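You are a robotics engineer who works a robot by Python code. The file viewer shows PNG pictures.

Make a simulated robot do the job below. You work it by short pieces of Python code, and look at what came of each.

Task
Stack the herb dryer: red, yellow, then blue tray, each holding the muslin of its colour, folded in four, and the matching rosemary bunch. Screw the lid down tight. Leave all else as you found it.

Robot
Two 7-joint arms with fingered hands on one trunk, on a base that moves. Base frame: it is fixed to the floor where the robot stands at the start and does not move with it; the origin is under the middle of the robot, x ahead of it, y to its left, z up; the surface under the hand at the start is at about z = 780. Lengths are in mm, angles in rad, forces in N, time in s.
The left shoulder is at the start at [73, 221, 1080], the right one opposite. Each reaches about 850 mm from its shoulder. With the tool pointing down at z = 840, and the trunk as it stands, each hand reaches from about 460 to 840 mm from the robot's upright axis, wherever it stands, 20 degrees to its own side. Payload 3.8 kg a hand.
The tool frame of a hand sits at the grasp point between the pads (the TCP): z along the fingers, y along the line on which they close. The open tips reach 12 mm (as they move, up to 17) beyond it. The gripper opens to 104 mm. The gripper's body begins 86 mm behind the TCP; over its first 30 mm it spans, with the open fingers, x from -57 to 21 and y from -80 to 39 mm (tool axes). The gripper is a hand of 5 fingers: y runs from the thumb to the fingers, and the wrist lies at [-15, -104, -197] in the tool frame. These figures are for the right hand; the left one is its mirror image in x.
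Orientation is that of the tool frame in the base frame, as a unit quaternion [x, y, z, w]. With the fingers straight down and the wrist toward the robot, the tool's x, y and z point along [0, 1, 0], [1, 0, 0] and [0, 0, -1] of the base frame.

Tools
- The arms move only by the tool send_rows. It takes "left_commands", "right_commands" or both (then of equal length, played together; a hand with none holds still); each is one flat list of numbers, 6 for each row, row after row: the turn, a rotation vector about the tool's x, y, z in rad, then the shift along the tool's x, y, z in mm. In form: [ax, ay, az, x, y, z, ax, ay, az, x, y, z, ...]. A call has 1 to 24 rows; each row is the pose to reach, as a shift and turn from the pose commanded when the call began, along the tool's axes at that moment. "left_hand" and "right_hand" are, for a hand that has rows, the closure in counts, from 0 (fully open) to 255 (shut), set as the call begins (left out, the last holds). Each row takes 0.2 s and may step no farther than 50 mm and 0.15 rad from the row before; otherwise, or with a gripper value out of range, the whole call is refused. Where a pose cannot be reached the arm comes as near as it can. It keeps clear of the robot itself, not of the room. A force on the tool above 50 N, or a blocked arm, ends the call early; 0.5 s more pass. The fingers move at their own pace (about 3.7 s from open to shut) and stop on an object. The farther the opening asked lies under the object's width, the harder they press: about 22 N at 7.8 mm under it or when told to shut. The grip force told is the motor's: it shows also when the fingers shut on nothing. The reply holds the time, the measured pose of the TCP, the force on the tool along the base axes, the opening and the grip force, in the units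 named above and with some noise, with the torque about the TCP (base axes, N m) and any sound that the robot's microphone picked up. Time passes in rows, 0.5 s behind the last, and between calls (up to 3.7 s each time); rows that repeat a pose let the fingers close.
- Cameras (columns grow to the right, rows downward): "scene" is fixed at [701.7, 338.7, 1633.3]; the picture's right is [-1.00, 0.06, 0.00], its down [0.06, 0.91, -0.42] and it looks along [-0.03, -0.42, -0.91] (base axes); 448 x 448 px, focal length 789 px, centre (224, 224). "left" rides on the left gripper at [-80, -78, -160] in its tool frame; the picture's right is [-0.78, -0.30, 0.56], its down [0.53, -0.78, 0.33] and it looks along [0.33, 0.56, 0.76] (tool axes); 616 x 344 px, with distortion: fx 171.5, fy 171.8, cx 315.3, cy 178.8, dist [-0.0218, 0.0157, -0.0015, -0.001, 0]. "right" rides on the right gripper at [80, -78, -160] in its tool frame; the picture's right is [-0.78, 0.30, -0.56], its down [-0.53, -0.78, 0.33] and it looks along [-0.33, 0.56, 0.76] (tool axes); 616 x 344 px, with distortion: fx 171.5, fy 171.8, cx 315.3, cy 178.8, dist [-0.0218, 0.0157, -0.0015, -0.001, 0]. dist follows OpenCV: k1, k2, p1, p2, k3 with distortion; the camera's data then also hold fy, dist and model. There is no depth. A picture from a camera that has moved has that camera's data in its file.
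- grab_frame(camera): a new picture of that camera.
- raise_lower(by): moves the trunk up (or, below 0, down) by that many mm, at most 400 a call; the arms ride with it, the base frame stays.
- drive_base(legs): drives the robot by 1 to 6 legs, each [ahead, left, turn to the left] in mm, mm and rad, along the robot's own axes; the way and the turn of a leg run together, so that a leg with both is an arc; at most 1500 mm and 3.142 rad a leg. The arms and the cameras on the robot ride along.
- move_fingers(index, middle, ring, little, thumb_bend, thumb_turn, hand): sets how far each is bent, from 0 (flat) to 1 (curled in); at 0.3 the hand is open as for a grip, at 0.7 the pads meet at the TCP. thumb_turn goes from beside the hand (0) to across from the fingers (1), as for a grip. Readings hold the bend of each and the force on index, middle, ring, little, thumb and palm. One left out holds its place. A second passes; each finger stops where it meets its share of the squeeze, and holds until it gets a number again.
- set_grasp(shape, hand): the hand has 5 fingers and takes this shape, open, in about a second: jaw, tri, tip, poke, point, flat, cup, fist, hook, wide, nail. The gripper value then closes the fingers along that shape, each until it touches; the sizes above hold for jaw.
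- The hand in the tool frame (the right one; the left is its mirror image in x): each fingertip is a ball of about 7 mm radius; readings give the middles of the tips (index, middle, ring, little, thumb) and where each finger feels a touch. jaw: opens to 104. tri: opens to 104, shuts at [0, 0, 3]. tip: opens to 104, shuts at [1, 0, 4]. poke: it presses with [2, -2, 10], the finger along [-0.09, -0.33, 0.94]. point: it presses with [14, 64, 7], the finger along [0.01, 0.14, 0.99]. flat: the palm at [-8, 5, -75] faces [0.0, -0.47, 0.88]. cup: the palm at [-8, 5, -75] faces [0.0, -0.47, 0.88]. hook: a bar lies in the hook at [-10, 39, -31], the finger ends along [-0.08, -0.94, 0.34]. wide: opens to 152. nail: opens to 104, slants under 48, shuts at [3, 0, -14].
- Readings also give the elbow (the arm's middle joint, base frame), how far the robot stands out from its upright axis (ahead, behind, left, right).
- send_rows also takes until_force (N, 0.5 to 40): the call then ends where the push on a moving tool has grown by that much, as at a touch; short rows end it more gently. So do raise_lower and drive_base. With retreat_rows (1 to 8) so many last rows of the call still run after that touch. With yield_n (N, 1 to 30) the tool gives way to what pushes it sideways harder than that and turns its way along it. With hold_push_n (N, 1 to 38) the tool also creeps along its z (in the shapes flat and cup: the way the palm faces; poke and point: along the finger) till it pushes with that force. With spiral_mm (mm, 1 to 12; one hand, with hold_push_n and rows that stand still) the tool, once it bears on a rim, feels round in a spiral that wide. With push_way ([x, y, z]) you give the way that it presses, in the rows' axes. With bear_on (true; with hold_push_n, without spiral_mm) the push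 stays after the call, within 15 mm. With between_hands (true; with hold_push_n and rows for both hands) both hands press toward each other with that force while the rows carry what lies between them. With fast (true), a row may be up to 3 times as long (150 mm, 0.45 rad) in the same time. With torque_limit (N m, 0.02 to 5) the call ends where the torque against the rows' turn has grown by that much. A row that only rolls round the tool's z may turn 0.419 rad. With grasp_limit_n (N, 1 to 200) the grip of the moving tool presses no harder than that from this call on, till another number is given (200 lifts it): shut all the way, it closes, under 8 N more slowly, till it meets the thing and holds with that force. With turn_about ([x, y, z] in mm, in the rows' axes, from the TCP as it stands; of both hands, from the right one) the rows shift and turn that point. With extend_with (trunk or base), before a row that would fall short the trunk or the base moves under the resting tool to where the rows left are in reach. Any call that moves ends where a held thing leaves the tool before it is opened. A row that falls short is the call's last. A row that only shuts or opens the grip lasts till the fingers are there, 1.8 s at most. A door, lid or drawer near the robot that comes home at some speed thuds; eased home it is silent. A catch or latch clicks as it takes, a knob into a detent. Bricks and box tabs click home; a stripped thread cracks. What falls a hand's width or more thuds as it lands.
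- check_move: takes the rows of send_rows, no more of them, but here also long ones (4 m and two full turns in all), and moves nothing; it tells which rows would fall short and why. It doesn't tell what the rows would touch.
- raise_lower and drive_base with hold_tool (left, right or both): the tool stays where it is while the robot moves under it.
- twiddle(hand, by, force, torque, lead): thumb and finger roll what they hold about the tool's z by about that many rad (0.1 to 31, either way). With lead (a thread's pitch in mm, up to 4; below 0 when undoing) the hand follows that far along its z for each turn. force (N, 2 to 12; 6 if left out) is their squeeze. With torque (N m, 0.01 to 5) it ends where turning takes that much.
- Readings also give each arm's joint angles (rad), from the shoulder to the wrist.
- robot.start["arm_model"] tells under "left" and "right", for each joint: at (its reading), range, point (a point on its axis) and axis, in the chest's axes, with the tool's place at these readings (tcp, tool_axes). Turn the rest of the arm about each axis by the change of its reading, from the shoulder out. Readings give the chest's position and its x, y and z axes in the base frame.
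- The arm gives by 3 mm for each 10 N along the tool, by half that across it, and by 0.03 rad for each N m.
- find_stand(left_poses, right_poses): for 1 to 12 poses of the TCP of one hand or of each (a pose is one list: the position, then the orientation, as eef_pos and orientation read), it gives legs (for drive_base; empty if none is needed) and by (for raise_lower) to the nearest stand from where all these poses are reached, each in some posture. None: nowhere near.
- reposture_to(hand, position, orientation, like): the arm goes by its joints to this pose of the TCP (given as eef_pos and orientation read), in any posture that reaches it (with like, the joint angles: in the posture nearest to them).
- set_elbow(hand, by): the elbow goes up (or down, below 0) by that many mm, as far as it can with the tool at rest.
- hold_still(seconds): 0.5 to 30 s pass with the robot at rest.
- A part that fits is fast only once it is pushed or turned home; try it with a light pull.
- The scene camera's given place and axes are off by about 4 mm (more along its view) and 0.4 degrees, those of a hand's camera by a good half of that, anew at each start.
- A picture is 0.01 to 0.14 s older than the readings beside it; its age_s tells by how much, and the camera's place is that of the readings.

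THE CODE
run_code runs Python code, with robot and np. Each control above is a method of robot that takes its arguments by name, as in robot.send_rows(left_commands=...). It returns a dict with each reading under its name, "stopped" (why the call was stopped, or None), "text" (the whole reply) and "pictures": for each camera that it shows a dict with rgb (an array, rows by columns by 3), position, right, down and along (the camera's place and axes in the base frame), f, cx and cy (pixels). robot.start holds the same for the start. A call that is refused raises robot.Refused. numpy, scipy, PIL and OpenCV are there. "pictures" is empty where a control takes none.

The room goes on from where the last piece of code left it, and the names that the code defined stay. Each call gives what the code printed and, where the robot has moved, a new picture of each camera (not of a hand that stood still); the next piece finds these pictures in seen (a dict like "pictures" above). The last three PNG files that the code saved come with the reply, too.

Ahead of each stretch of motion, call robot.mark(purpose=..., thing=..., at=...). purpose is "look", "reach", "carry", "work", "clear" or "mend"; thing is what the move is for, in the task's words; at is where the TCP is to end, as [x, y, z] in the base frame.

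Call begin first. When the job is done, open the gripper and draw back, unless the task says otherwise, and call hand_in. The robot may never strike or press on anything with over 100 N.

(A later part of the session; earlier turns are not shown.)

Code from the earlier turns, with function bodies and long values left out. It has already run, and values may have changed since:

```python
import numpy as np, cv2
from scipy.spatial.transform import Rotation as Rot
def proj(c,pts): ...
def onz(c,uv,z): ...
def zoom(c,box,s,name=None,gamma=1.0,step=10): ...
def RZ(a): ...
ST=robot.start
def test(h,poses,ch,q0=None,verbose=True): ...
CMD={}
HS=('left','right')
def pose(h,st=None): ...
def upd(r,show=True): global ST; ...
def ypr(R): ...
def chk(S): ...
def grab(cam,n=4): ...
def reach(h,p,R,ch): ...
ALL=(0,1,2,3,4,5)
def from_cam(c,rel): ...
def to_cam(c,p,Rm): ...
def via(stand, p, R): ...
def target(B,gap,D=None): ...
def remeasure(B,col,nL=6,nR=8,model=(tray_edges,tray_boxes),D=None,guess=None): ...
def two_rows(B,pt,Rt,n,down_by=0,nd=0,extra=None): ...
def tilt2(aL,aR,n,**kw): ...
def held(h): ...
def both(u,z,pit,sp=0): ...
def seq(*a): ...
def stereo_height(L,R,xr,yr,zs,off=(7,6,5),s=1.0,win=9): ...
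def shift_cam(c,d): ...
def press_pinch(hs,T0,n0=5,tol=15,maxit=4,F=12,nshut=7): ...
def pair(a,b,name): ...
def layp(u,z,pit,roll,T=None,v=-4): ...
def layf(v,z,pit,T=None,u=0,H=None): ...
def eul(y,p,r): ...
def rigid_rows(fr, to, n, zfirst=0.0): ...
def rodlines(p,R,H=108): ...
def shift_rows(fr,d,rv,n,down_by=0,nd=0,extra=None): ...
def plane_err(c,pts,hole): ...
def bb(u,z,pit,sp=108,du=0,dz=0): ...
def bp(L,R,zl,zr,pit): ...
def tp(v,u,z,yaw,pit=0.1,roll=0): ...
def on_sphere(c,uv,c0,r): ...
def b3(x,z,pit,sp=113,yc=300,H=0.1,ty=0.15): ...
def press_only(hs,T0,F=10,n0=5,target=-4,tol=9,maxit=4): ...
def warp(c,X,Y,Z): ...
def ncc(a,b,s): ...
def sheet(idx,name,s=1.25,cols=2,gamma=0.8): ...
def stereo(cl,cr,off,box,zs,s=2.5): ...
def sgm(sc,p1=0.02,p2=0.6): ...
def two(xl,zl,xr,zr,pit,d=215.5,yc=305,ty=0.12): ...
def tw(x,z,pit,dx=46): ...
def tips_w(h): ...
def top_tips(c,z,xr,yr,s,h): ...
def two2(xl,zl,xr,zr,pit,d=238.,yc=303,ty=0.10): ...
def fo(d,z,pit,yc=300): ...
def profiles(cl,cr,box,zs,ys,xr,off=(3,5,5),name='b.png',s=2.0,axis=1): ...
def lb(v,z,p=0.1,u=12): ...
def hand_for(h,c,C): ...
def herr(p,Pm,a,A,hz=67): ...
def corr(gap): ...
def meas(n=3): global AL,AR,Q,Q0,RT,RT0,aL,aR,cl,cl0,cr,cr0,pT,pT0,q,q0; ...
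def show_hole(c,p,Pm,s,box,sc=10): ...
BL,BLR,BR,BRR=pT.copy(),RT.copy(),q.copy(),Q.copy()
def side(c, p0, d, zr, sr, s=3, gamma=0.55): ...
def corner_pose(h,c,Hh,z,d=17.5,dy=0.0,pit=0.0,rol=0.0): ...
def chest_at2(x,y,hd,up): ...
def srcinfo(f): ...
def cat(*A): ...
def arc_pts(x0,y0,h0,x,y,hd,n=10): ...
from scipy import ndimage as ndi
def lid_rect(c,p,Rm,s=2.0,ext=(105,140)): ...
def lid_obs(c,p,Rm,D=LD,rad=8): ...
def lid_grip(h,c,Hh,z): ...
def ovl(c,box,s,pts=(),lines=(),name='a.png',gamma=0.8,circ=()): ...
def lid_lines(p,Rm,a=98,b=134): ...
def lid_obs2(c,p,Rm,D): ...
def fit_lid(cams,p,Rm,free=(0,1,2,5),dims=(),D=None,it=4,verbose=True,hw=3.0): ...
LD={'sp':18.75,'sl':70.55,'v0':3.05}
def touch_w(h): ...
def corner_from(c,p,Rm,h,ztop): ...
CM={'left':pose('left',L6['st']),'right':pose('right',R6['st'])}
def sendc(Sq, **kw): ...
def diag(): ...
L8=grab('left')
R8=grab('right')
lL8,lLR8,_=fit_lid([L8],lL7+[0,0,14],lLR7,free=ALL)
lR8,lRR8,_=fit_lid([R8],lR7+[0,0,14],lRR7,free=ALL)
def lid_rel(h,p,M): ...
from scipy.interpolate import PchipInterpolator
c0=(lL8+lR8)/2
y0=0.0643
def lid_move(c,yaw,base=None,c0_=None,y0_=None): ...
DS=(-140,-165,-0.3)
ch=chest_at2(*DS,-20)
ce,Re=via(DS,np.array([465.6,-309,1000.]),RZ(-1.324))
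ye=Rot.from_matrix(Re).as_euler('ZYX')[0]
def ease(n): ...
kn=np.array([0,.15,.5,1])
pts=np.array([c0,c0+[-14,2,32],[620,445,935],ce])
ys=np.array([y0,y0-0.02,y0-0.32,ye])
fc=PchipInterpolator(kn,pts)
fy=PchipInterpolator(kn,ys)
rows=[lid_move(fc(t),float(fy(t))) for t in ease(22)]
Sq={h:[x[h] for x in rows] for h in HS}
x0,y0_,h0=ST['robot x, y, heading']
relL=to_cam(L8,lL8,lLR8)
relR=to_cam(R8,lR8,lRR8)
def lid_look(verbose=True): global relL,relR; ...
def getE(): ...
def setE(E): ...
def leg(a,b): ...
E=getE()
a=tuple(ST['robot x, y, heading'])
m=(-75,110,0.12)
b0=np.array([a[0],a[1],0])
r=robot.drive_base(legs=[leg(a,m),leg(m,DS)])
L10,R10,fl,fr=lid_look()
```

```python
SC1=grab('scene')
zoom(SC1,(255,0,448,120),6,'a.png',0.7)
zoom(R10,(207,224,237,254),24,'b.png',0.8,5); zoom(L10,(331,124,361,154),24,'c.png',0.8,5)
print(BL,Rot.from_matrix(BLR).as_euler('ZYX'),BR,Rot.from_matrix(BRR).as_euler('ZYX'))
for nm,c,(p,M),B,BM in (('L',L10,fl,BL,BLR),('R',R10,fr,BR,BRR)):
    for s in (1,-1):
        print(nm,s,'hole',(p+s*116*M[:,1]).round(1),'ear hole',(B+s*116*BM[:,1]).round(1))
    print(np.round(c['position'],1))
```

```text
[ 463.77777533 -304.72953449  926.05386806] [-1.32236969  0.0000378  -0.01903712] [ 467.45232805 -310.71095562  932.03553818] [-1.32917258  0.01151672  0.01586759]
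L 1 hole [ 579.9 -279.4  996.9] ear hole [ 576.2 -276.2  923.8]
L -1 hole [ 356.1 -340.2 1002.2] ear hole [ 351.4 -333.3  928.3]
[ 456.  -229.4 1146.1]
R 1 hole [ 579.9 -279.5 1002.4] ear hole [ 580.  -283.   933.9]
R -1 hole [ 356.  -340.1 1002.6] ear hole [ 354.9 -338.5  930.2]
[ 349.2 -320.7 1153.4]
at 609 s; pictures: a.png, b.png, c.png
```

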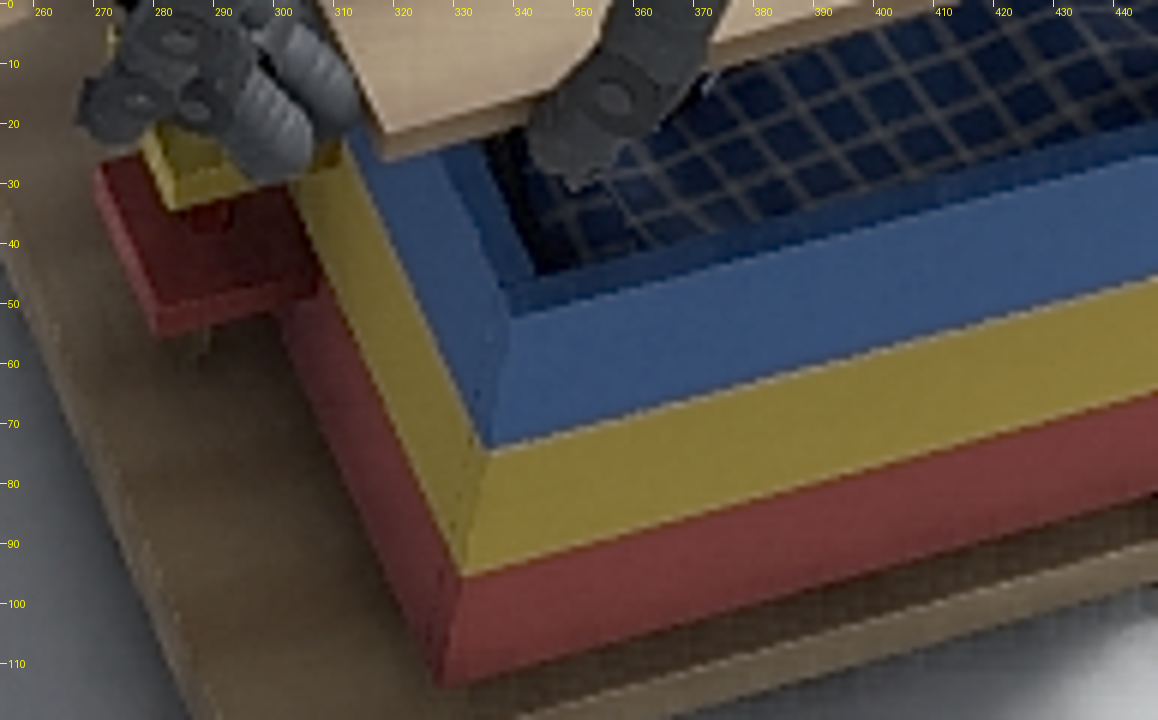

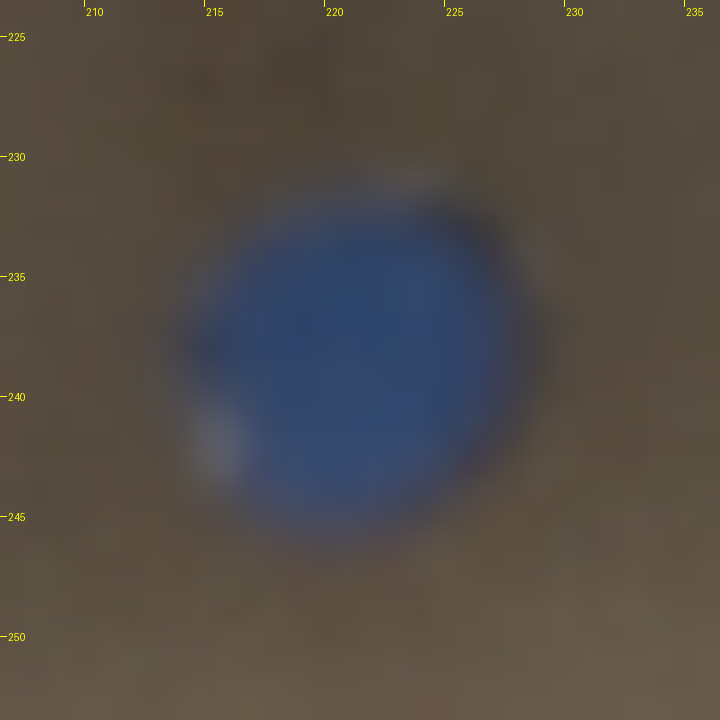

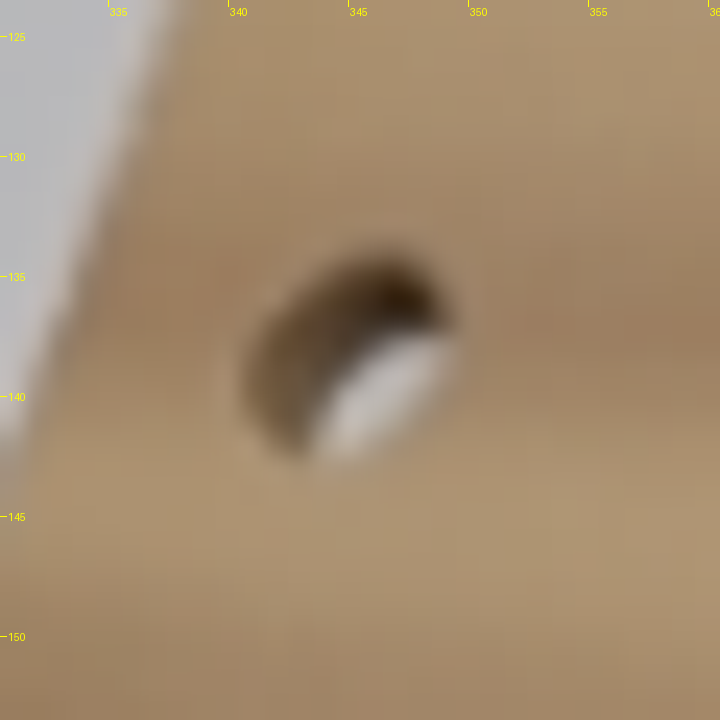

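```python
def subedge(c,a,b,n=12,w=3,ch=None):
    # refine a straight image edge from a to b by the strongest colour gradient
    im=np.asarray(c['rgb'],float); a=np.array(a,float); b=np.array(b,float); d=(b-a)/np.linalg.norm(b-a); nr=np.array([-d[1],d[0]]); out=[]
    t=np.arange(-w,w+.01,.1)
    for s in np.linspace(0,1,n):
        q=a+s*(b-a); pr=0
        for k in (-1.5,-.75,0,.75,1.5):
            X=q+k*d+t[:,None]*nr
            pr=pr+np.stack([ndi.map_coordinates(im[...,j],[X[:,1],X[:,0]],order=3,mode='nearest') for j in range(3)],1)
        g=np.linalg.norm(np.gradient(pr,axis=0),axis=1); i=g.argmax(); m=(abs(t-t[i])<1.0); gg=np.clip(g[m]-.5*g[i],0,None)
        out.append(q+nr*(gg*t[m]).sum()/gg.sum())
    return np.array(out)
def line_on(c,uv,z):
    X=np.array([onz(c,u,z) for u in uv])[:,:2]; m=X.mean(0); d=np.linalg.svd(X-m)[2][0]
    return m,d*np.sign(d[0]+d[1]*1e-3)
def meet(l1,l2):
    t=np.linalg.solve(np.c_[l1[1],-l2[1]],l2[0]-l1[0]); return l1[0]+t[0]*l1[1]
for zr in (920,926):
    tl=line_on(SC1,subedge(SC1,(345,50.5),(444,26),20),zr)
    ty=line_on(SC1,subedge(SC1,(340,73.5),(444,47),20),zr-40.5)
    te=line_on(SC1,subedge(SC1,(334,72),(313,27),12),zr-40.5)
    print('tray long',tl[0].round(1),np.arctan2(tl[1][1],tl[1][0]).round(4),'lower',ty[0].round(1),np.arctan2(ty[1][1],ty[1][0]).round(4),'end',np.arctan2(te[1][1],te[1][0]).round(4),'corner',meet(ty,te).round(1),onz(SC1,(339.5,52),zr).round(1))
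    ll=line_on(SC1,np.r_[subedge(SC1,(321,21),(343,15),8,2),subedge(SC1,(377,5.5),(392,1.5),6,2)],zr+72)
    le=line_on(SC1,subedge(SC1,(317,18),(311,2),6,2),zr+72)
    cl_=meet(ll,le); print('lid long',np.arctan2(ll[1][1],ll[1][0]).round(4),'corner',cl_.round(1),'rel to tray corner (v,u)',(RZ(1.324)@np.r_[cl_-meet(ty,te),0]).round(1))
for z in (957,950):
    print('stud seen',onz(R10,(215.5,242),z).round(1),'hole centre line',onz(R10,(221.2,238.6),z).round(1))
print(proj(R10,np.array([[354.9,-338.5,957],[354.9,-338.5,932]])), proj(R10,(fr[0]-116*fr[1][:,1])[None]))
```

```text
tray long [ 475.7 -207.9] 0.2372 lower [ 470.7 -208.3] 0.2377 end -1.3321 corner [ 539.3 -191.7] [ 539.7 -193.4  920. ]
lid long 0.2697 corner [ 572.3 -178.3] rel to tray corner (v,u) [-5.  35.3  0. ]
tray long [ 477.6 -203.3] 0.2372 lower [ 472.5 -204. ] 0.2377 end -1.3321 corner [ 540.6 -187.5] [ 541.1 -188.9  926. ]
lid long 0.2697 corner [ 573.5 -173.4] rel to tray corner (v,u) [-5.6 35.4  0. ]
stud seen [ 355.9 -340.9  957. ] hole centre line [ 358.5 -345.6  957. ]
stud seen [ 356.2 -341.6  950. ] hole centre line [ 358.9 -346.5  950. ]
[[212.55300213 243.47227611]
 [210.02078051 244.47246798]] [[221.6870709  239.08769779]]
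at 609 s; pictures: none, as the robot has not moved
```

```python
def lid_rows(d,dyaw,n,piv=None,tail=0):
    piv=(pose('left')[0]+pose('right')[0])/2 if piv is None else np.asarray(piv,float)
    d=np.asarray(d,float); out={h:[] for h in HS}
    ts=list(ease(n) if n>3 else np.arange(1,n+1)/n)+[1]*tail
    for t in ts:
        tx=min(1,t*1.5) if d[2]<-8 else t
        M=RZ(dyaw*tx)
        for h in HS: out[h].append((piv+M@(CM[h][0]-piv)+np.array([d[0]*tx,d[1]*tx,d[2]*t]),M@CM[h][1]))
    return out
E=getE()
r=sendc(lid_rows((-1,-0.75,-28),-0.0245,6,piv=(468,-309.8,1000)),until_force=4)
L11,R11,fl,fr=lid_look()
SC2=grab('scene')
zoom(SC2,(255,0,448,120),6,'a.png',0.7)
zoom(R11,(207,224,237,254),24,'b.png',0.8,5); zoom(L11,(331,124,361,154),24,'c.png',0.8,5)
```

```text
t 611.0 stopped: None base [-139.7, -167.4, -0.302]
  l [ 566.6 -198.6  959. ] [-0.528 -0.     0.012] F [9.7, 11.1, -0.9] T [-0.07, 0.03, -0.11] w 33.7 g 14.4 [8.0, 5.1, 0.0, 0.0, 10.5, 0.0] el [283.1, 111.8, 1069.0]
  r [ 374.3 -429.3  965.9] [-0.54  -0.    -0.009] F [-9.4, -10.2, -1.2] T [-0.04, -0.02, 0.12] w 28.6 g 14.3 [5.8, 3.0, 0.0, 0.0, 14.3, 0.1] el [74.9, -612.0, 1033.0]
  >> left joints allow a turn about the tool's z of: [1.222, -1.92]
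  >> right joints allow a turn about the tool's z of: [1.92, -2.793]
  >> stops so far: 2, the hardest at 72 N
lid [ 466.7 -311.8  971.9] [-1.3309  0.0027 -0.0242] n 48 holes 0 mad 0.02 {'sp': 18.75, 'sl': 70.55, 'v0': 3.05, 'holes': 0.0} 
lid [ 467.1 -311.5  974.9] [-1.3305  0.0044 -0.0017] n 66 holes 0 mad 0.03 {'sp': 18.75, 'sl': 70.55, 'v0': 3.05, 'holes': 0.0} 
[[-62.1, 142.5, -13.6], [-85.3, 142.3, -14.1], [-106.2, 105.3, -13.5]] [[106.0, -95.0, -12.6], [105.4, -119.1, -11.3], [74.6, -137.5, -10.8]]
at 611 s; pictures: scene, right, left, a.png, b.png, c.png
```

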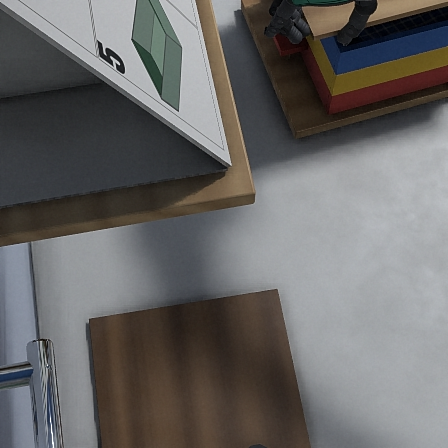

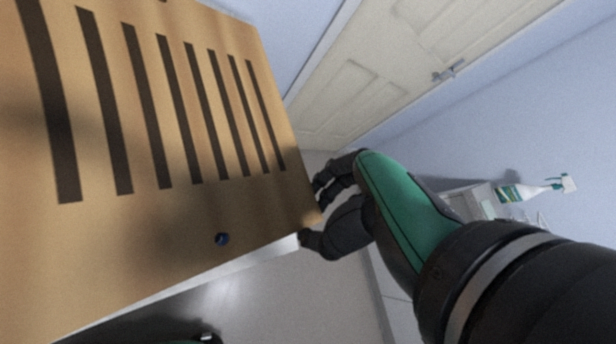

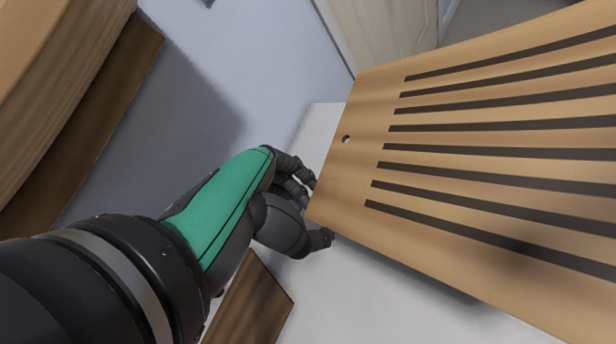

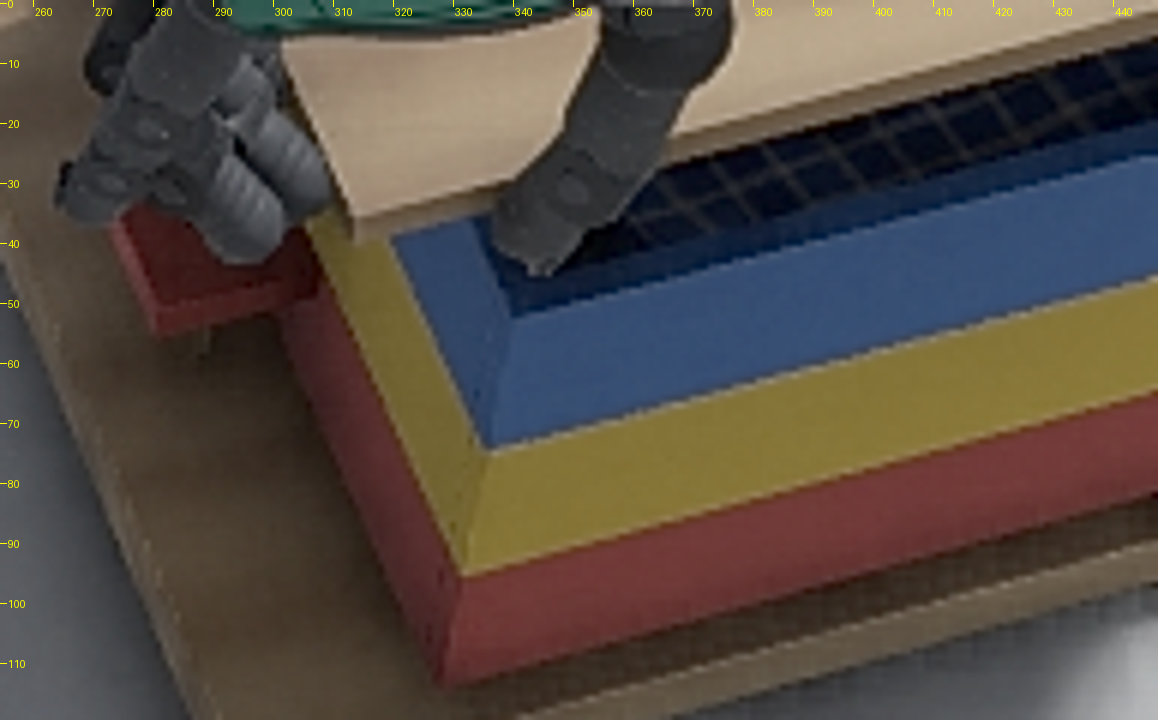

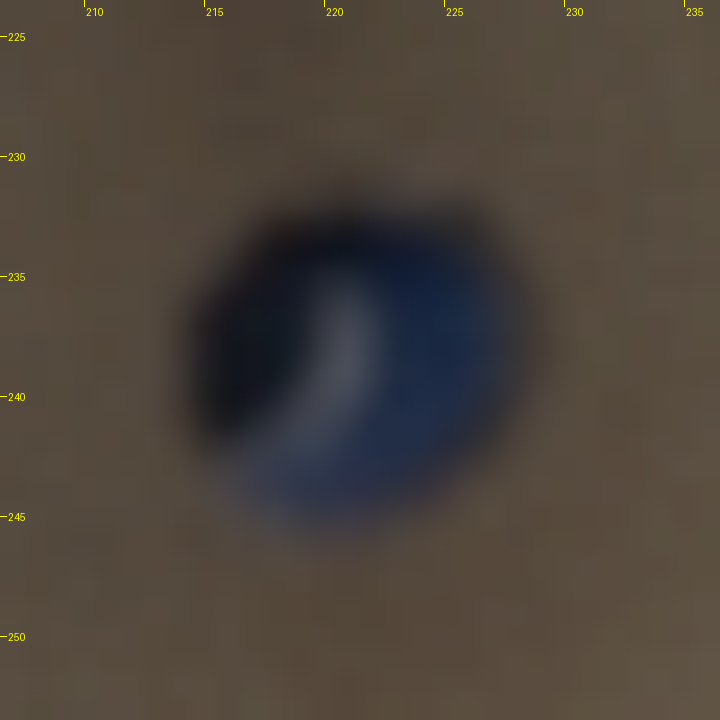

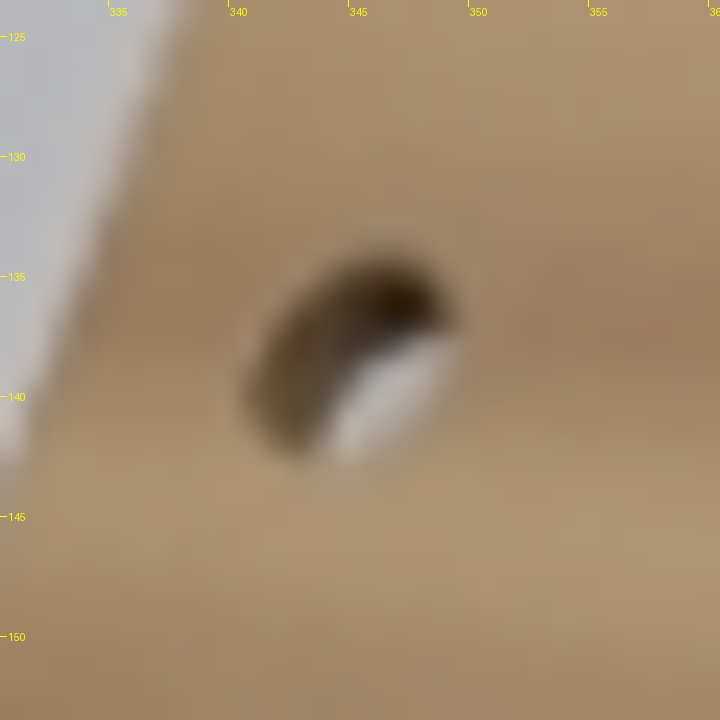

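```python
hn=fr[0]-116*fr[1][:,1]; hf=fr[0]+116*fr[1][:,1]
print('near hole',hn.round(1),'far',hf.round(1), 'hole px',proj(R11,hn[None]))
for z in (957,952):
    print('stud',onz(R11,(217.2,237.8),z).round(1),'rim pts',[onz(R11,u,z).round(1).tolist() for u in ((221,235.5),(221.3,238.5),(219.8,241.5),(217,243))])
print('first view rim',onz(R10,(215.5,242),957).round(1))
zr=921
ty=line_on(SC2,subedge(SC2,(340,73.5),(444,47),20),zr-40.5); te=line_on(SC2,subedge(SC2,(334,72),(320,42),12),zr-40.5)
for dz in (43,45,47):
    ll=line_on(SC2,np.r_[subedge(SC2,(317,34.7),(337,29.5),8,2),subedge(SC2,(370,21),(440,2.8),16,2)],zr+dz)
    le=line_on(SC2,subedge(SC2,(311.5,31),(303,11),8,2),zr+dz)
    cl_=meet(ll,le); print(dz,'lid long',np.arctan2(ll[1][1],ll[1][0]).round(4),'tray',np.arctan2(ty[1][1],ty[1][0]).round(4),'rel to tray corner (v,u)',(RZ(1.332)@np.r_[cl_-meet(ty,te),0]).round(1))
```

```text
near hole [ 354.4 -339.1  975.1] far [ 579.7 -283.9  974.7] hole px [[221.51724843 238.95453643]]
stud [ 356.4 -338.2  957. ] rim pts [[357.9, -341.0, 957.0], [355.5, -341.2, 957.0], [353.2, -340.2, 957.0], [352.3, -338.1, 957.0]]
stud [ 356.7 -338.7  952. ] rim pts [[358.2, -341.6, 952.0], [355.7, -341.9, 952.0], [353.4, -340.8, 952.0], [352.5, -338.7, 952.0]]
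first view rim [ 355.9 -340.9  957. ]
43 lid long 0.2455 tray 0.2379 rel to tray corner (v,u) [ 0.3 35.8  0. ]
45 lid long 0.2455 tray 0.2379 rel to tray corner (v,u) [-1.1 36.5  0. ]
47 lid long 0.2455 tray 0.2379 rel to tray corner (v,u) [-2.6 37.2  0. ]
at 611 s; pictures: none, as the robot has not moved
```

```python
piv=np.array([467,-311.5,975.]); M=RZ(-0.0078); d=np.array([2.0,0.7,0])
Sq={h:[] for h in HS}
for t,z in [(.5,-1),(1,-3),(1,-5)]+[(1,-z) for z in np.arange(7,38.1,2.4)]:
    for h in HS: Sq[h].append((piv+RZ(-0.0078*t)@(CM[h][0]-piv)+d*t+[0,0,z],RZ(-0.0078*t)@CM[h][1]))
E=getE(); z0={h:pose(h)[0][2] for h in HS}
r=sendc(Sq,until_force=3)
if r['stopped']: setE(E)
print({h:round(pose(h)[0][2]-z0[h],1) for h in HS})
L12,R12,fl,fr=lid_look()
SC3=grab('scene')
zoom(SC3,(255,0,448,120),6,'a.png',0.7)
zoom(R12,(202,219,242,259),18,'b.png',0.8,5); zoom(L12,(326,119,366,159),18,'c.png',0.8,5)
```

```text
STOPPED stopped in row 8 (left hand): the force on the tool changed by as much as was asked; the commanded pose now lies on the row's line, as far along as the tool got
t 613.1 stopped: stopped in row 8 (left hand): the force on the tool changed by as much as was asked; the commanded pose now lies on the row's line, as far along as the tool got base [-139.8, -167.4, -0.302]
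  l [ 572.5 -195.3  948. ] [-0.533  0.008  0.014] F [5.9, 7.8, -0.1] T [-0.05, 0.02, -0.1] w 29.3 g 14.0 [7.0, 3.7, 0.0, 0.0, 9.7, 0.0] el [283.2, 115.1, 1064.0]
  r [ 373.6 -430.2  953.3] [-0.549  0.    -0.016] F [-8.4, -6.3, -0.7] T [-0.04, 0.03, 0.07] w 27.1 g 13.9 [4.7, 2.9, 0.1, 0.0, 11.5, 0.0] el [74.2, -611.9, 1026.9]
  >> left joints allow a turn about the tool's z of: [1.222, -1.745]
  >> right joints allow a turn about the tool's z of: [2.094, -2.793]
  >> stops so far: 2, the hardest at 72 N
  >> stopped in row 8 (left hand): the force on the tool changed by as much as was asked; the commanded pose now lies on the row's line, as far along as the tool got
{'left': np.float64(-11.0), 'right': np.float64(-12.6)}
lid [ 469.1 -310.8  960.8] [-1.3305 -0.0423  0.0062] n 48 holes 0 mad 0.02 {'sp': 18.75, 'sl': 70.55, 'v0': 3.05, 'holes': 0.0} 
lid [ 469.7 -310.8  963.5] [-1.3323 -0.0415  0.0278] n 62 holes 0 mad 0.04 {'sp': 18.75, 'sl': 70.55, 'v0': 3.05, 'holes': 0.0} 
[[-66.0, 142.0, -14.6], [-89.5, 143.1, -13.9], [-104.9, 110.3, -11.3]] [[104.7, -99.1, -14.1], [105.7, -123.1, -13.8], [76.1, -137.4, -11.7]]
at 613 s; pictures: scene, right, left, a.png, b.png, c.png
```

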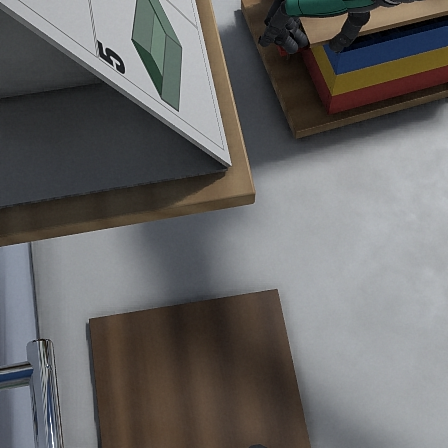

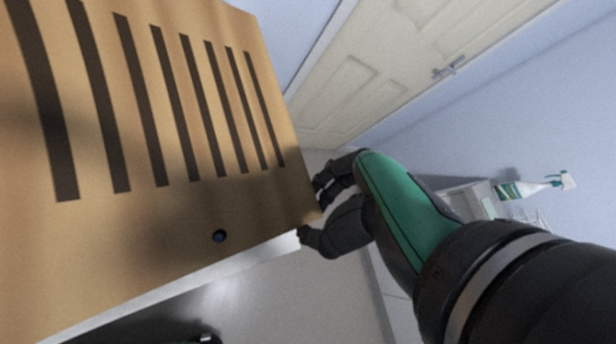

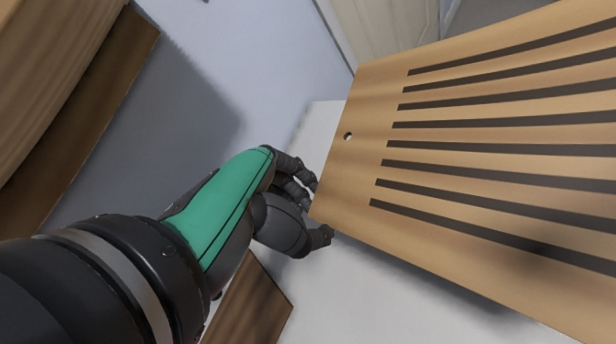

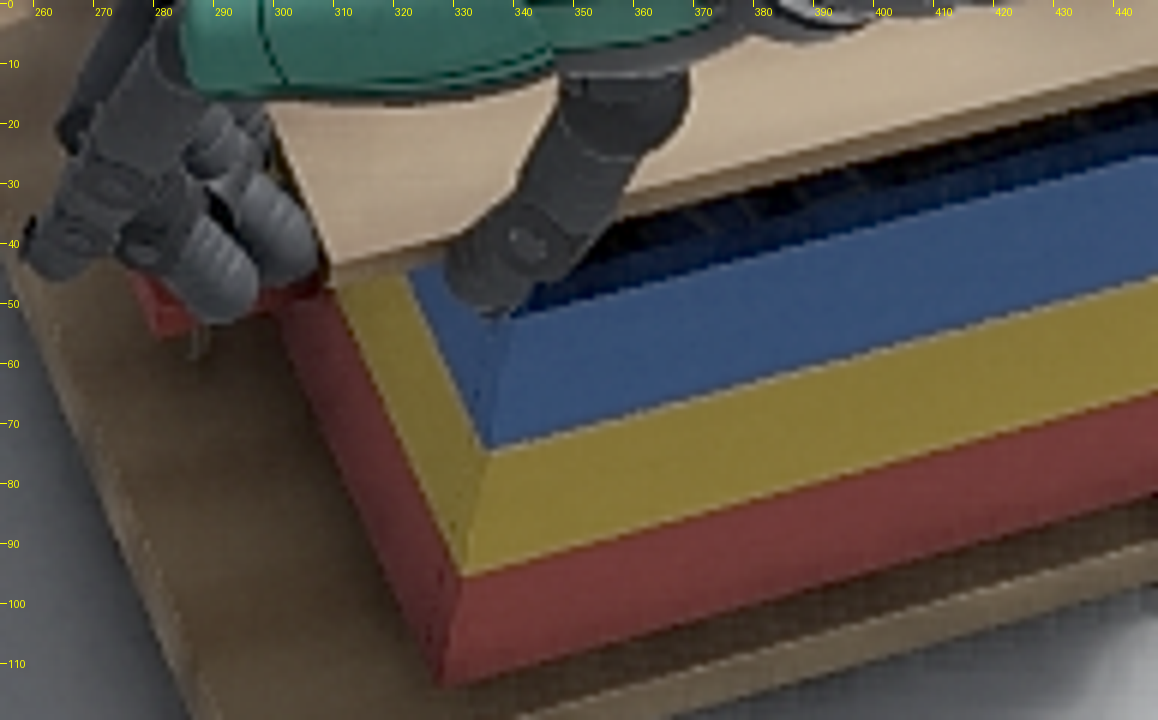

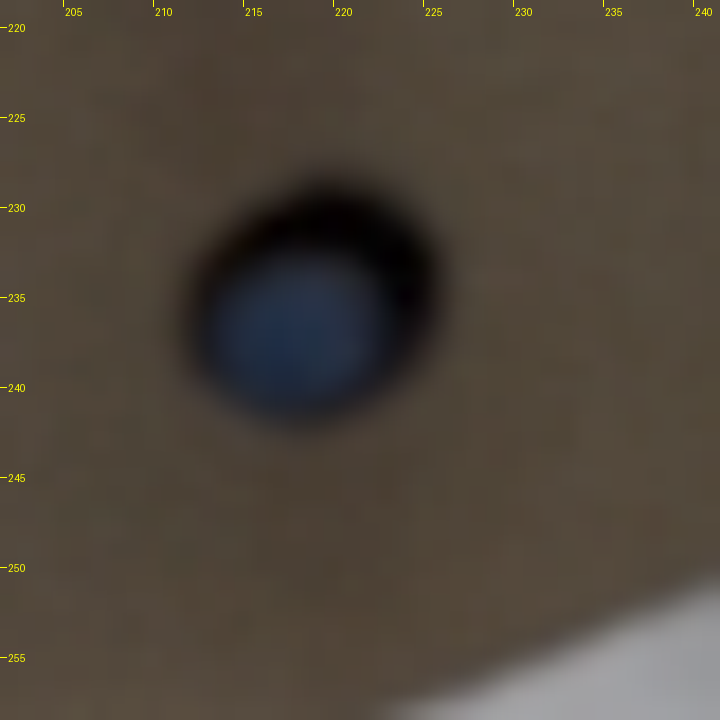

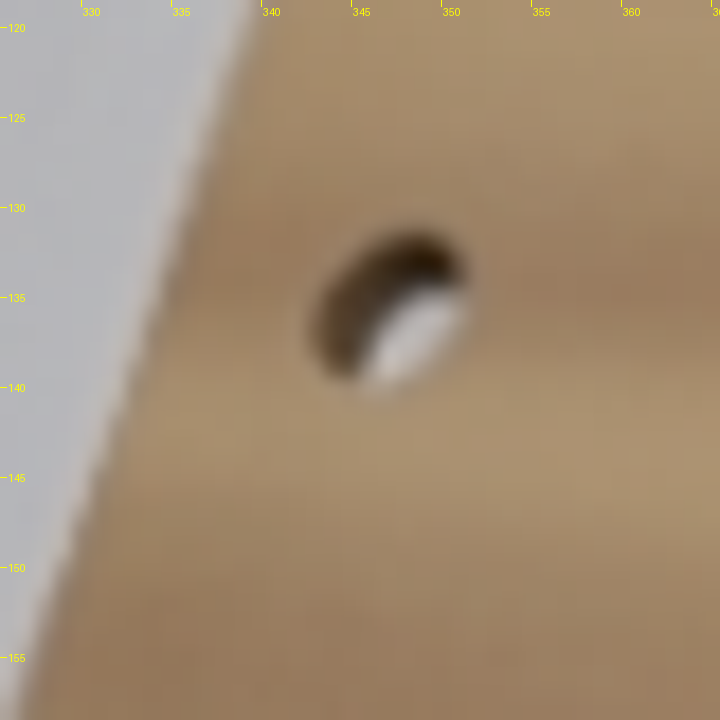

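```python
hn=fr[0]-116*fr[1][:,1]; hf=fr[0]+116*fr[1][:,1]
print('near hole',hn.round(1),'far',hf.round(1),proj(R12,hn[None]),'stud',onz(R12,(218,237),958).round(1))
hfl=fl[0]+116*fl[1][:,1]; print('left far hole',hfl.round(1),proj(L12,hfl[None]))
v=hfl-L12['position']; print('view dir in lid axes',(v@fl[1]/abs(v[2])).round(2))
ty=line_on(SC3,subedge(SC3,(340,73.5),(444,47),20),zr-40.5); te=line_on(SC3,subedge(SC3,(334,72),(323,48),12),zr-40.5)
for dz in (28,30,32):
    uv=np.r_[subedge(SC3,(312,42.2),(328,38),8,2),subedge(SC3,(362,29.3),(440,9.5),16,2)]
    # edge height falls toward the near end as the lid is tilted
    X=np.array([onz(SC3,u,zr+dz) for u in uv]); X=np.array([onz(SC3,u,zr+dz+0.028*((x-X[0])@np.array([.97,.24,0]))) for u,x in zip(uv,X)])
    q=(X-np.r_[meet(ty,te),0])@RZ(-1.333); print(dz,np.polyfit(q[:,1],q[:,0],1).round(4),np.polyval(np.polyfit(q[:,1],q[:,0],1),[18,-214]).round(1))
print(ST['left_touch'],ST['right_touch'])
```

```text
near hole [ 357.  -338.3  960.3] far [ 582.3 -283.2  966.8] [[219.05085754 236.11581022]] stud [ 356.6 -337.9  958. ]
left far hole [ 581.7 -283.2  961.5] [[346.51952162 135.72723988]]
view dir in lid axes [ 0.53  0.71 -1.03]
28 [-0.0093  2.8991] [2.7 4.9]
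30 [-0.0093  1.5055] [1.3 3.5]
32 [-0.0093  0.1119] [-0.1  2.1]
[[-9.0, 22.8, 4.4], [7.9, 5.7, 4.5], None, None, [-4.5, -20.7, 1.8]] [[11.1, 20.7, 1.2], [-6.4, 5.5, 2.4], None, None, [4.7, -20.8, 1.9]]
at 613 s; pictures: none, as the robot has not moved
```

```python
def resetCM():
    # commanded pose = measured pose plus what the squeeze deflects
    e=diag()
    for h,s in (('left',1),('right',-1)):
        p,Rm=pose(h); f=abs(np.dot(ST[h+'_wrist_force'],e)); CM[h]=(p+s*e*0.42*f,Rm)
def swing(piv,dy,pre=0,dz=0,n=4,tail=1,d=(0,0,0)):
    e=diag(); Sq={h:[] for h in HS}
    for t in list(np.arange(1,n+1)/n)+[1]*tail:
        for h,s in (('left',1),('right',-1)):
            Sq[h].append((piv+RZ(dy*t)@(CM[h][0]-piv)+s*e*pre*min(1,2*t)+(np.array(d)+[0,0,dz])*t,RZ(dy*t)@CM[h][1]))
    return Sq
resetCM(); PIV=np.array([356.6,-337.9,958])
r=sendc(swing(PIV,0.011,pre=2.2))
L13,R13,fl,fr=lid_look()
print('holes',(fr[0]-116*fr[1][:,1]).round(1),(fr[0]+116*fr[1][:,1]).round(1),(fl[0]+116*fl[1][:,1]).round(1))
zoom(R13,(202,219,242,259),18,'b.png',0.8,5); zoom(L13,(326,119,366,159),18,'c.png',0.8,5)
```

```text
t 614.4 stopped: None base [-139.7, -167.4, -0.302]
  l [ 570.7 -192.8  948. ] [-0.522  0.013  0.015] F [8.1, 10.8, -0.7] T [-0.08, 0.01, -0.06] w 28.8 g 13.9 [8.6, 4.7, 0.1, 0.1, 9.6, 0.1] el [280.9, 117.9, 1062.9]
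  r [ 375.4 -429.2  953.5] [-0.547  0.003 -0.02 ] F [-10.7, -9.2, -1.2] T [-0.02, -0.04, 0.04] w 26.9 g 14.2 [5.6, 4.3, 0.0, 0.0, 12.0, 0.1] el [75.3, -610.9, 1026.9]
  >> left joints allow a turn about the tool's z of: [1.222, -1.745]
  >> right joints allow a turn about the tool's z of: [2.094, -2.793]
  >> stops so far: 2, the hardest at 72 N
lid [ 468.6 -309.2  961. ] [-1.3175 -0.0461  0.0082] n 48 holes 0 mad 0.02 {'sp': 18.75, 'sl': 70.55, 'v0': 3.05, 'holes': 0.0} 
lid [ 469.2 -309.1  963.5] [-1.3194 -0.0456  0.0298] n 62 holes 0 mad 0.04 {'sp': 18.75, 'sl': 70.55, 'v0': 3.05, 'holes': 0.0} 
[[-65.5, 142.0, -14.7], [-89.0, 143.1, -14.0], [-104.5, 110.4, -11.6]] [[104.5, -98.5, -14.1], [105.2, -122.4, -13.7], [75.1, -137.5, -11.6]]
holes [ 357.  -338.1  960.1] [ 581.5 -280.2  967. ] [ 580.9 -280.1  962. ]
at 614 s; pictures: scene, b.png, c.png
```

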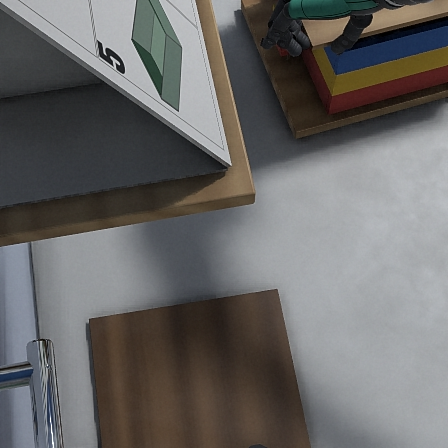

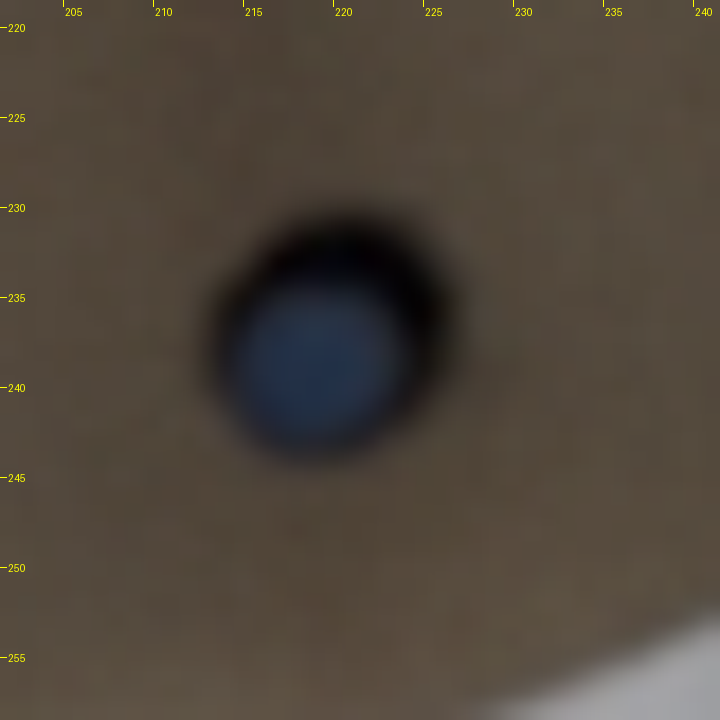

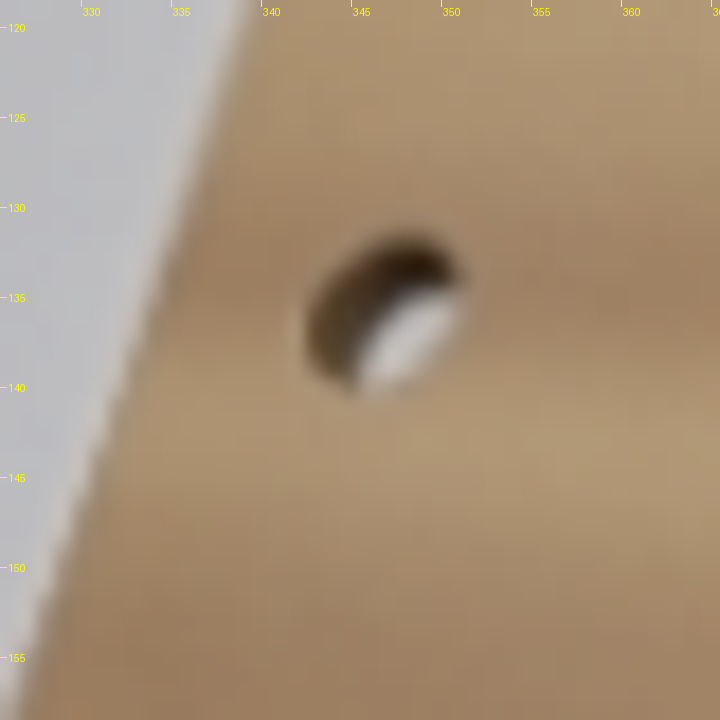

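```python
uu=np.array([0.969,0.248,0])
Sq=swing(PIV,-0.002,d=-1.4*uu,n=2,tail=0)
Sq={h:Sq[h]+[(Sq[h][-1][0]+[0,0,-z],Sq[h][-1][1]) for z in (0,1,2,3,3,3)] for h in HS}
r=sendc(Sq)
L14,R14,fl,fr=lid_look()
print('holes',(fr[0]-116*fr[1][:,1]).round(1),(fr[0]+116*fr[1][:,1]).round(1),(fl[0]+116*fl[1][:,1]).round(1))
zoom(R14,(202,219,242,259),18,'b.png',0.8,5); zoom(L14,(326,119,366,159),18,'c.png',0.8,5)
```

```text
t 616.1 stopped: None base [-139.7, -167.4, -0.302]
  l [ 569.7 -193.2  945.5] [-0.522  0.006  0.015] F [9.2, 10.9, -0.7] T [-0.07, 0.03, -0.06] w 28.8 g 13.8 [8.1, 6.1, 0.0, 0.0, 9.8, 0.0] el [282.1, 117.9, 1062.0]
  r [ 375.3 -430.3  951. ] [-0.549  0.002 -0.017] F [-9.2, -9.9, -1.0] T [-0.01, -0.03, 0.0] w 23.2 g 13.7 [6.8, 4.6, 0.0, 0.0, 12.2, 0.0] el [74.0, -612.1, 1026.2]
  >> left joints allow a turn about the tool's z of: [1.222, -1.92]
  >> right joints allow a turn about the tool's z of: [2.094, -2.793]
  >> stops so far: 2, the hardest at 72 N
lid [ 467.5 -310.   958.5] [-1.3199 -0.0449  0.0054] n 48 holes 0 mad 0.02 {'sp': 18.75, 'sl': 70.55, 'v0': 3.05, 'holes': 0.0} 
lid [ 468.3 -309.7  961.3] [-1.3218 -0.0438  0.0276] n 62 holes 0 mad 0.03 {'sp': 18.75, 'sl': 70.55, 'v0': 3.05, 'holes': 0.0} 
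[[-66.2, 142.0, -14.5], [-89.7, 143.2, -13.7], [-105.5, 111.5, -10.1]] [[104.2, -100.2, -14.5], [104.5, -123.6, -15.4], [79.3, -137.4, -12.3]]
holes [ 355.9 -338.4  958.2] [ 580.6 -281.   964.5] [ 579.8 -281.2  959.2]
at 616 s; pictures: scene, right, b.png, c.png
```

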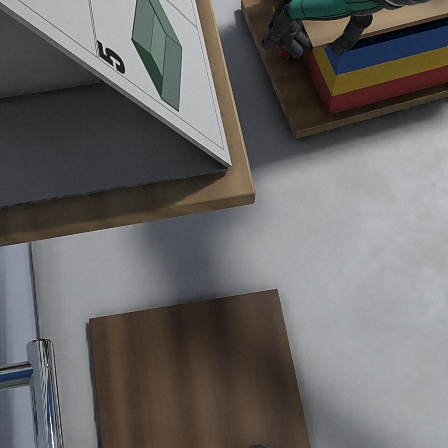

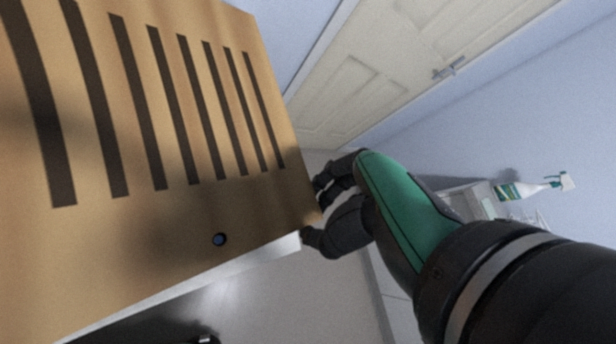

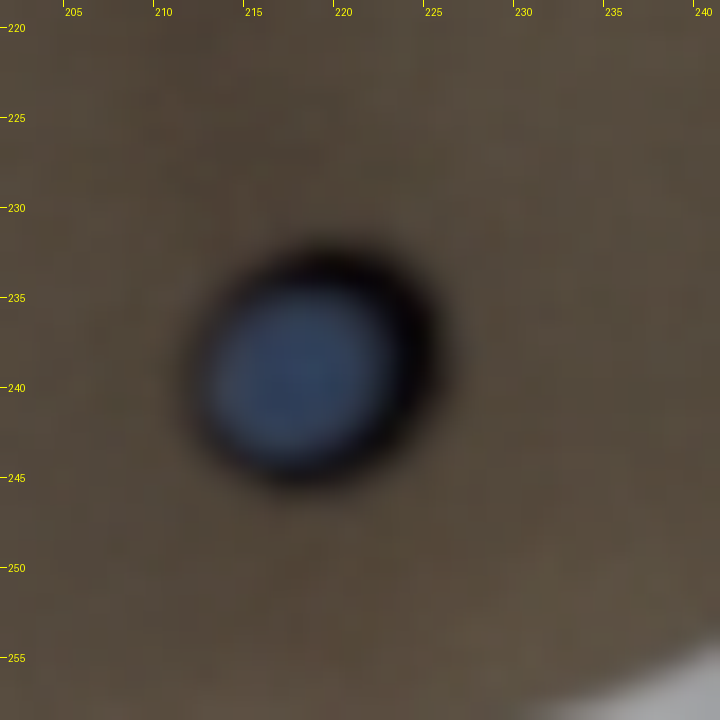

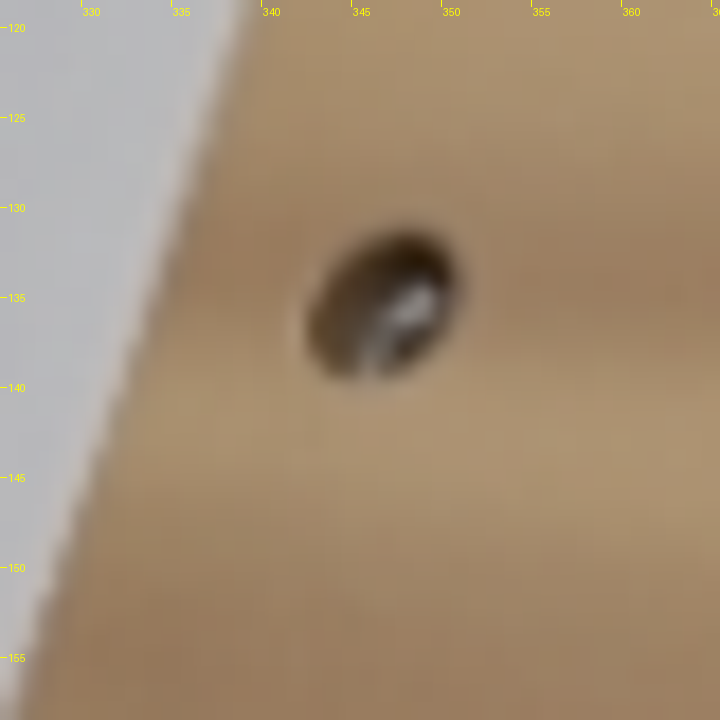

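```python
vv=np.array([0.248,-0.969,0]); pc=np.array([468,-309.8,949.])
rv=0.048*uu-0.018*vv
def tilt_rows(rv,dz,n,tail=2,d=(0,0,0)):
    Sq={h:[] for h in HS}
    for t in list(np.arange(1,n+1)/n)+[1]*tail:
        M=Rot.from_rotvec(np.asarray(rv)*min(1,1.6*t)).as_matrix()
        for h in HS: Sq[h].append((pc+M@(CM[h][0]-pc)+np.array(d)*min(1,1.6*t)+[0,0,dz*t],M@CM[h][1]))
    return Sq
r=sendc(tilt_rows(rv,-15,8,d=-0.3*uu-0.3*vv))
L15,R15,fl,fr=lid_look()
print('holes',(fr[0]-116*fr[1][:,1]).round(1),(fr[0]+116*fr[1][:,1]).round(1),(fl[0]+116*fl[1][:,1]).round(1))
SC4=grab('scene'); zoom(SC4,(255,0,448,120),6,'a.png',0.7)
zoom(R15,(202,219,242,259),18,'b.png',0.8,5); zoom(L15,(326,119,366,159),18,'c.png',0.8,5)
```

```text
t 618.5 stopped: None base [-139.7, -167.4, -0.302]
  l [ 569.4 -193.2  932.3] [-0.52  -0.035  0.036] F [8.6, 10.7, -0.3] T [-0.13, -0.01, -0.09] w 27.3 g 14.3 [8.2, 4.7, 0.0, 0.0, 10.6, 0.1] el [284.0, 109.9, 1060.0]
  r [ 374.4 -429.9  933.9] [-0.55  -0.048  0.009] F [-9.0, -9.6, -0.9] T [0.0, -0.01, 0.03] w 22.6 g 13.9 [6.1, 4.6, 0.0, 0.1, 12.6, 0.0] el [69.9, -614.0, 1016.1]
  >> left joints allow a turn about the tool's z of: [1.222, -1.745]
  >> right joints allow a turn about the tool's z of: [2.094, -2.793]
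  >> stops so far: 2, the hardest at 72 N
lid [ 467.8 -310.2  943.3] [-1.3179 -0.0106 -0.006 ] n 48 holes 0 mad 0.02 {'sp': 18.75, 'sl': 70.55, 'v0': 3.05, 'holes': 0.0} 
lid [ 468.3 -309.8  946.3] [-1.3194 -0.0087  0.015 ] n 63 holes 0 mad 0.05 {'sp': 18.75, 'sl': 70.55, 'v0': 3.05, 'holes': 0.0} 
[[-66.2, 142.5, -14.6], [-90.2, 143.3, -13.2], [-105.2, 111.2, -9.5]] [[103.6, -101.0, -15.0], [104.0, -123.8, -15.5], [78.6, -138.2, -12.2]]
holes [ 355.9 -338.7  944.6] [ 580.6 -281.   948.1] [ 580.1 -281.2  942.6]
at 619 s; pictures: scene, right, left, a.png, b.png, c.png
```

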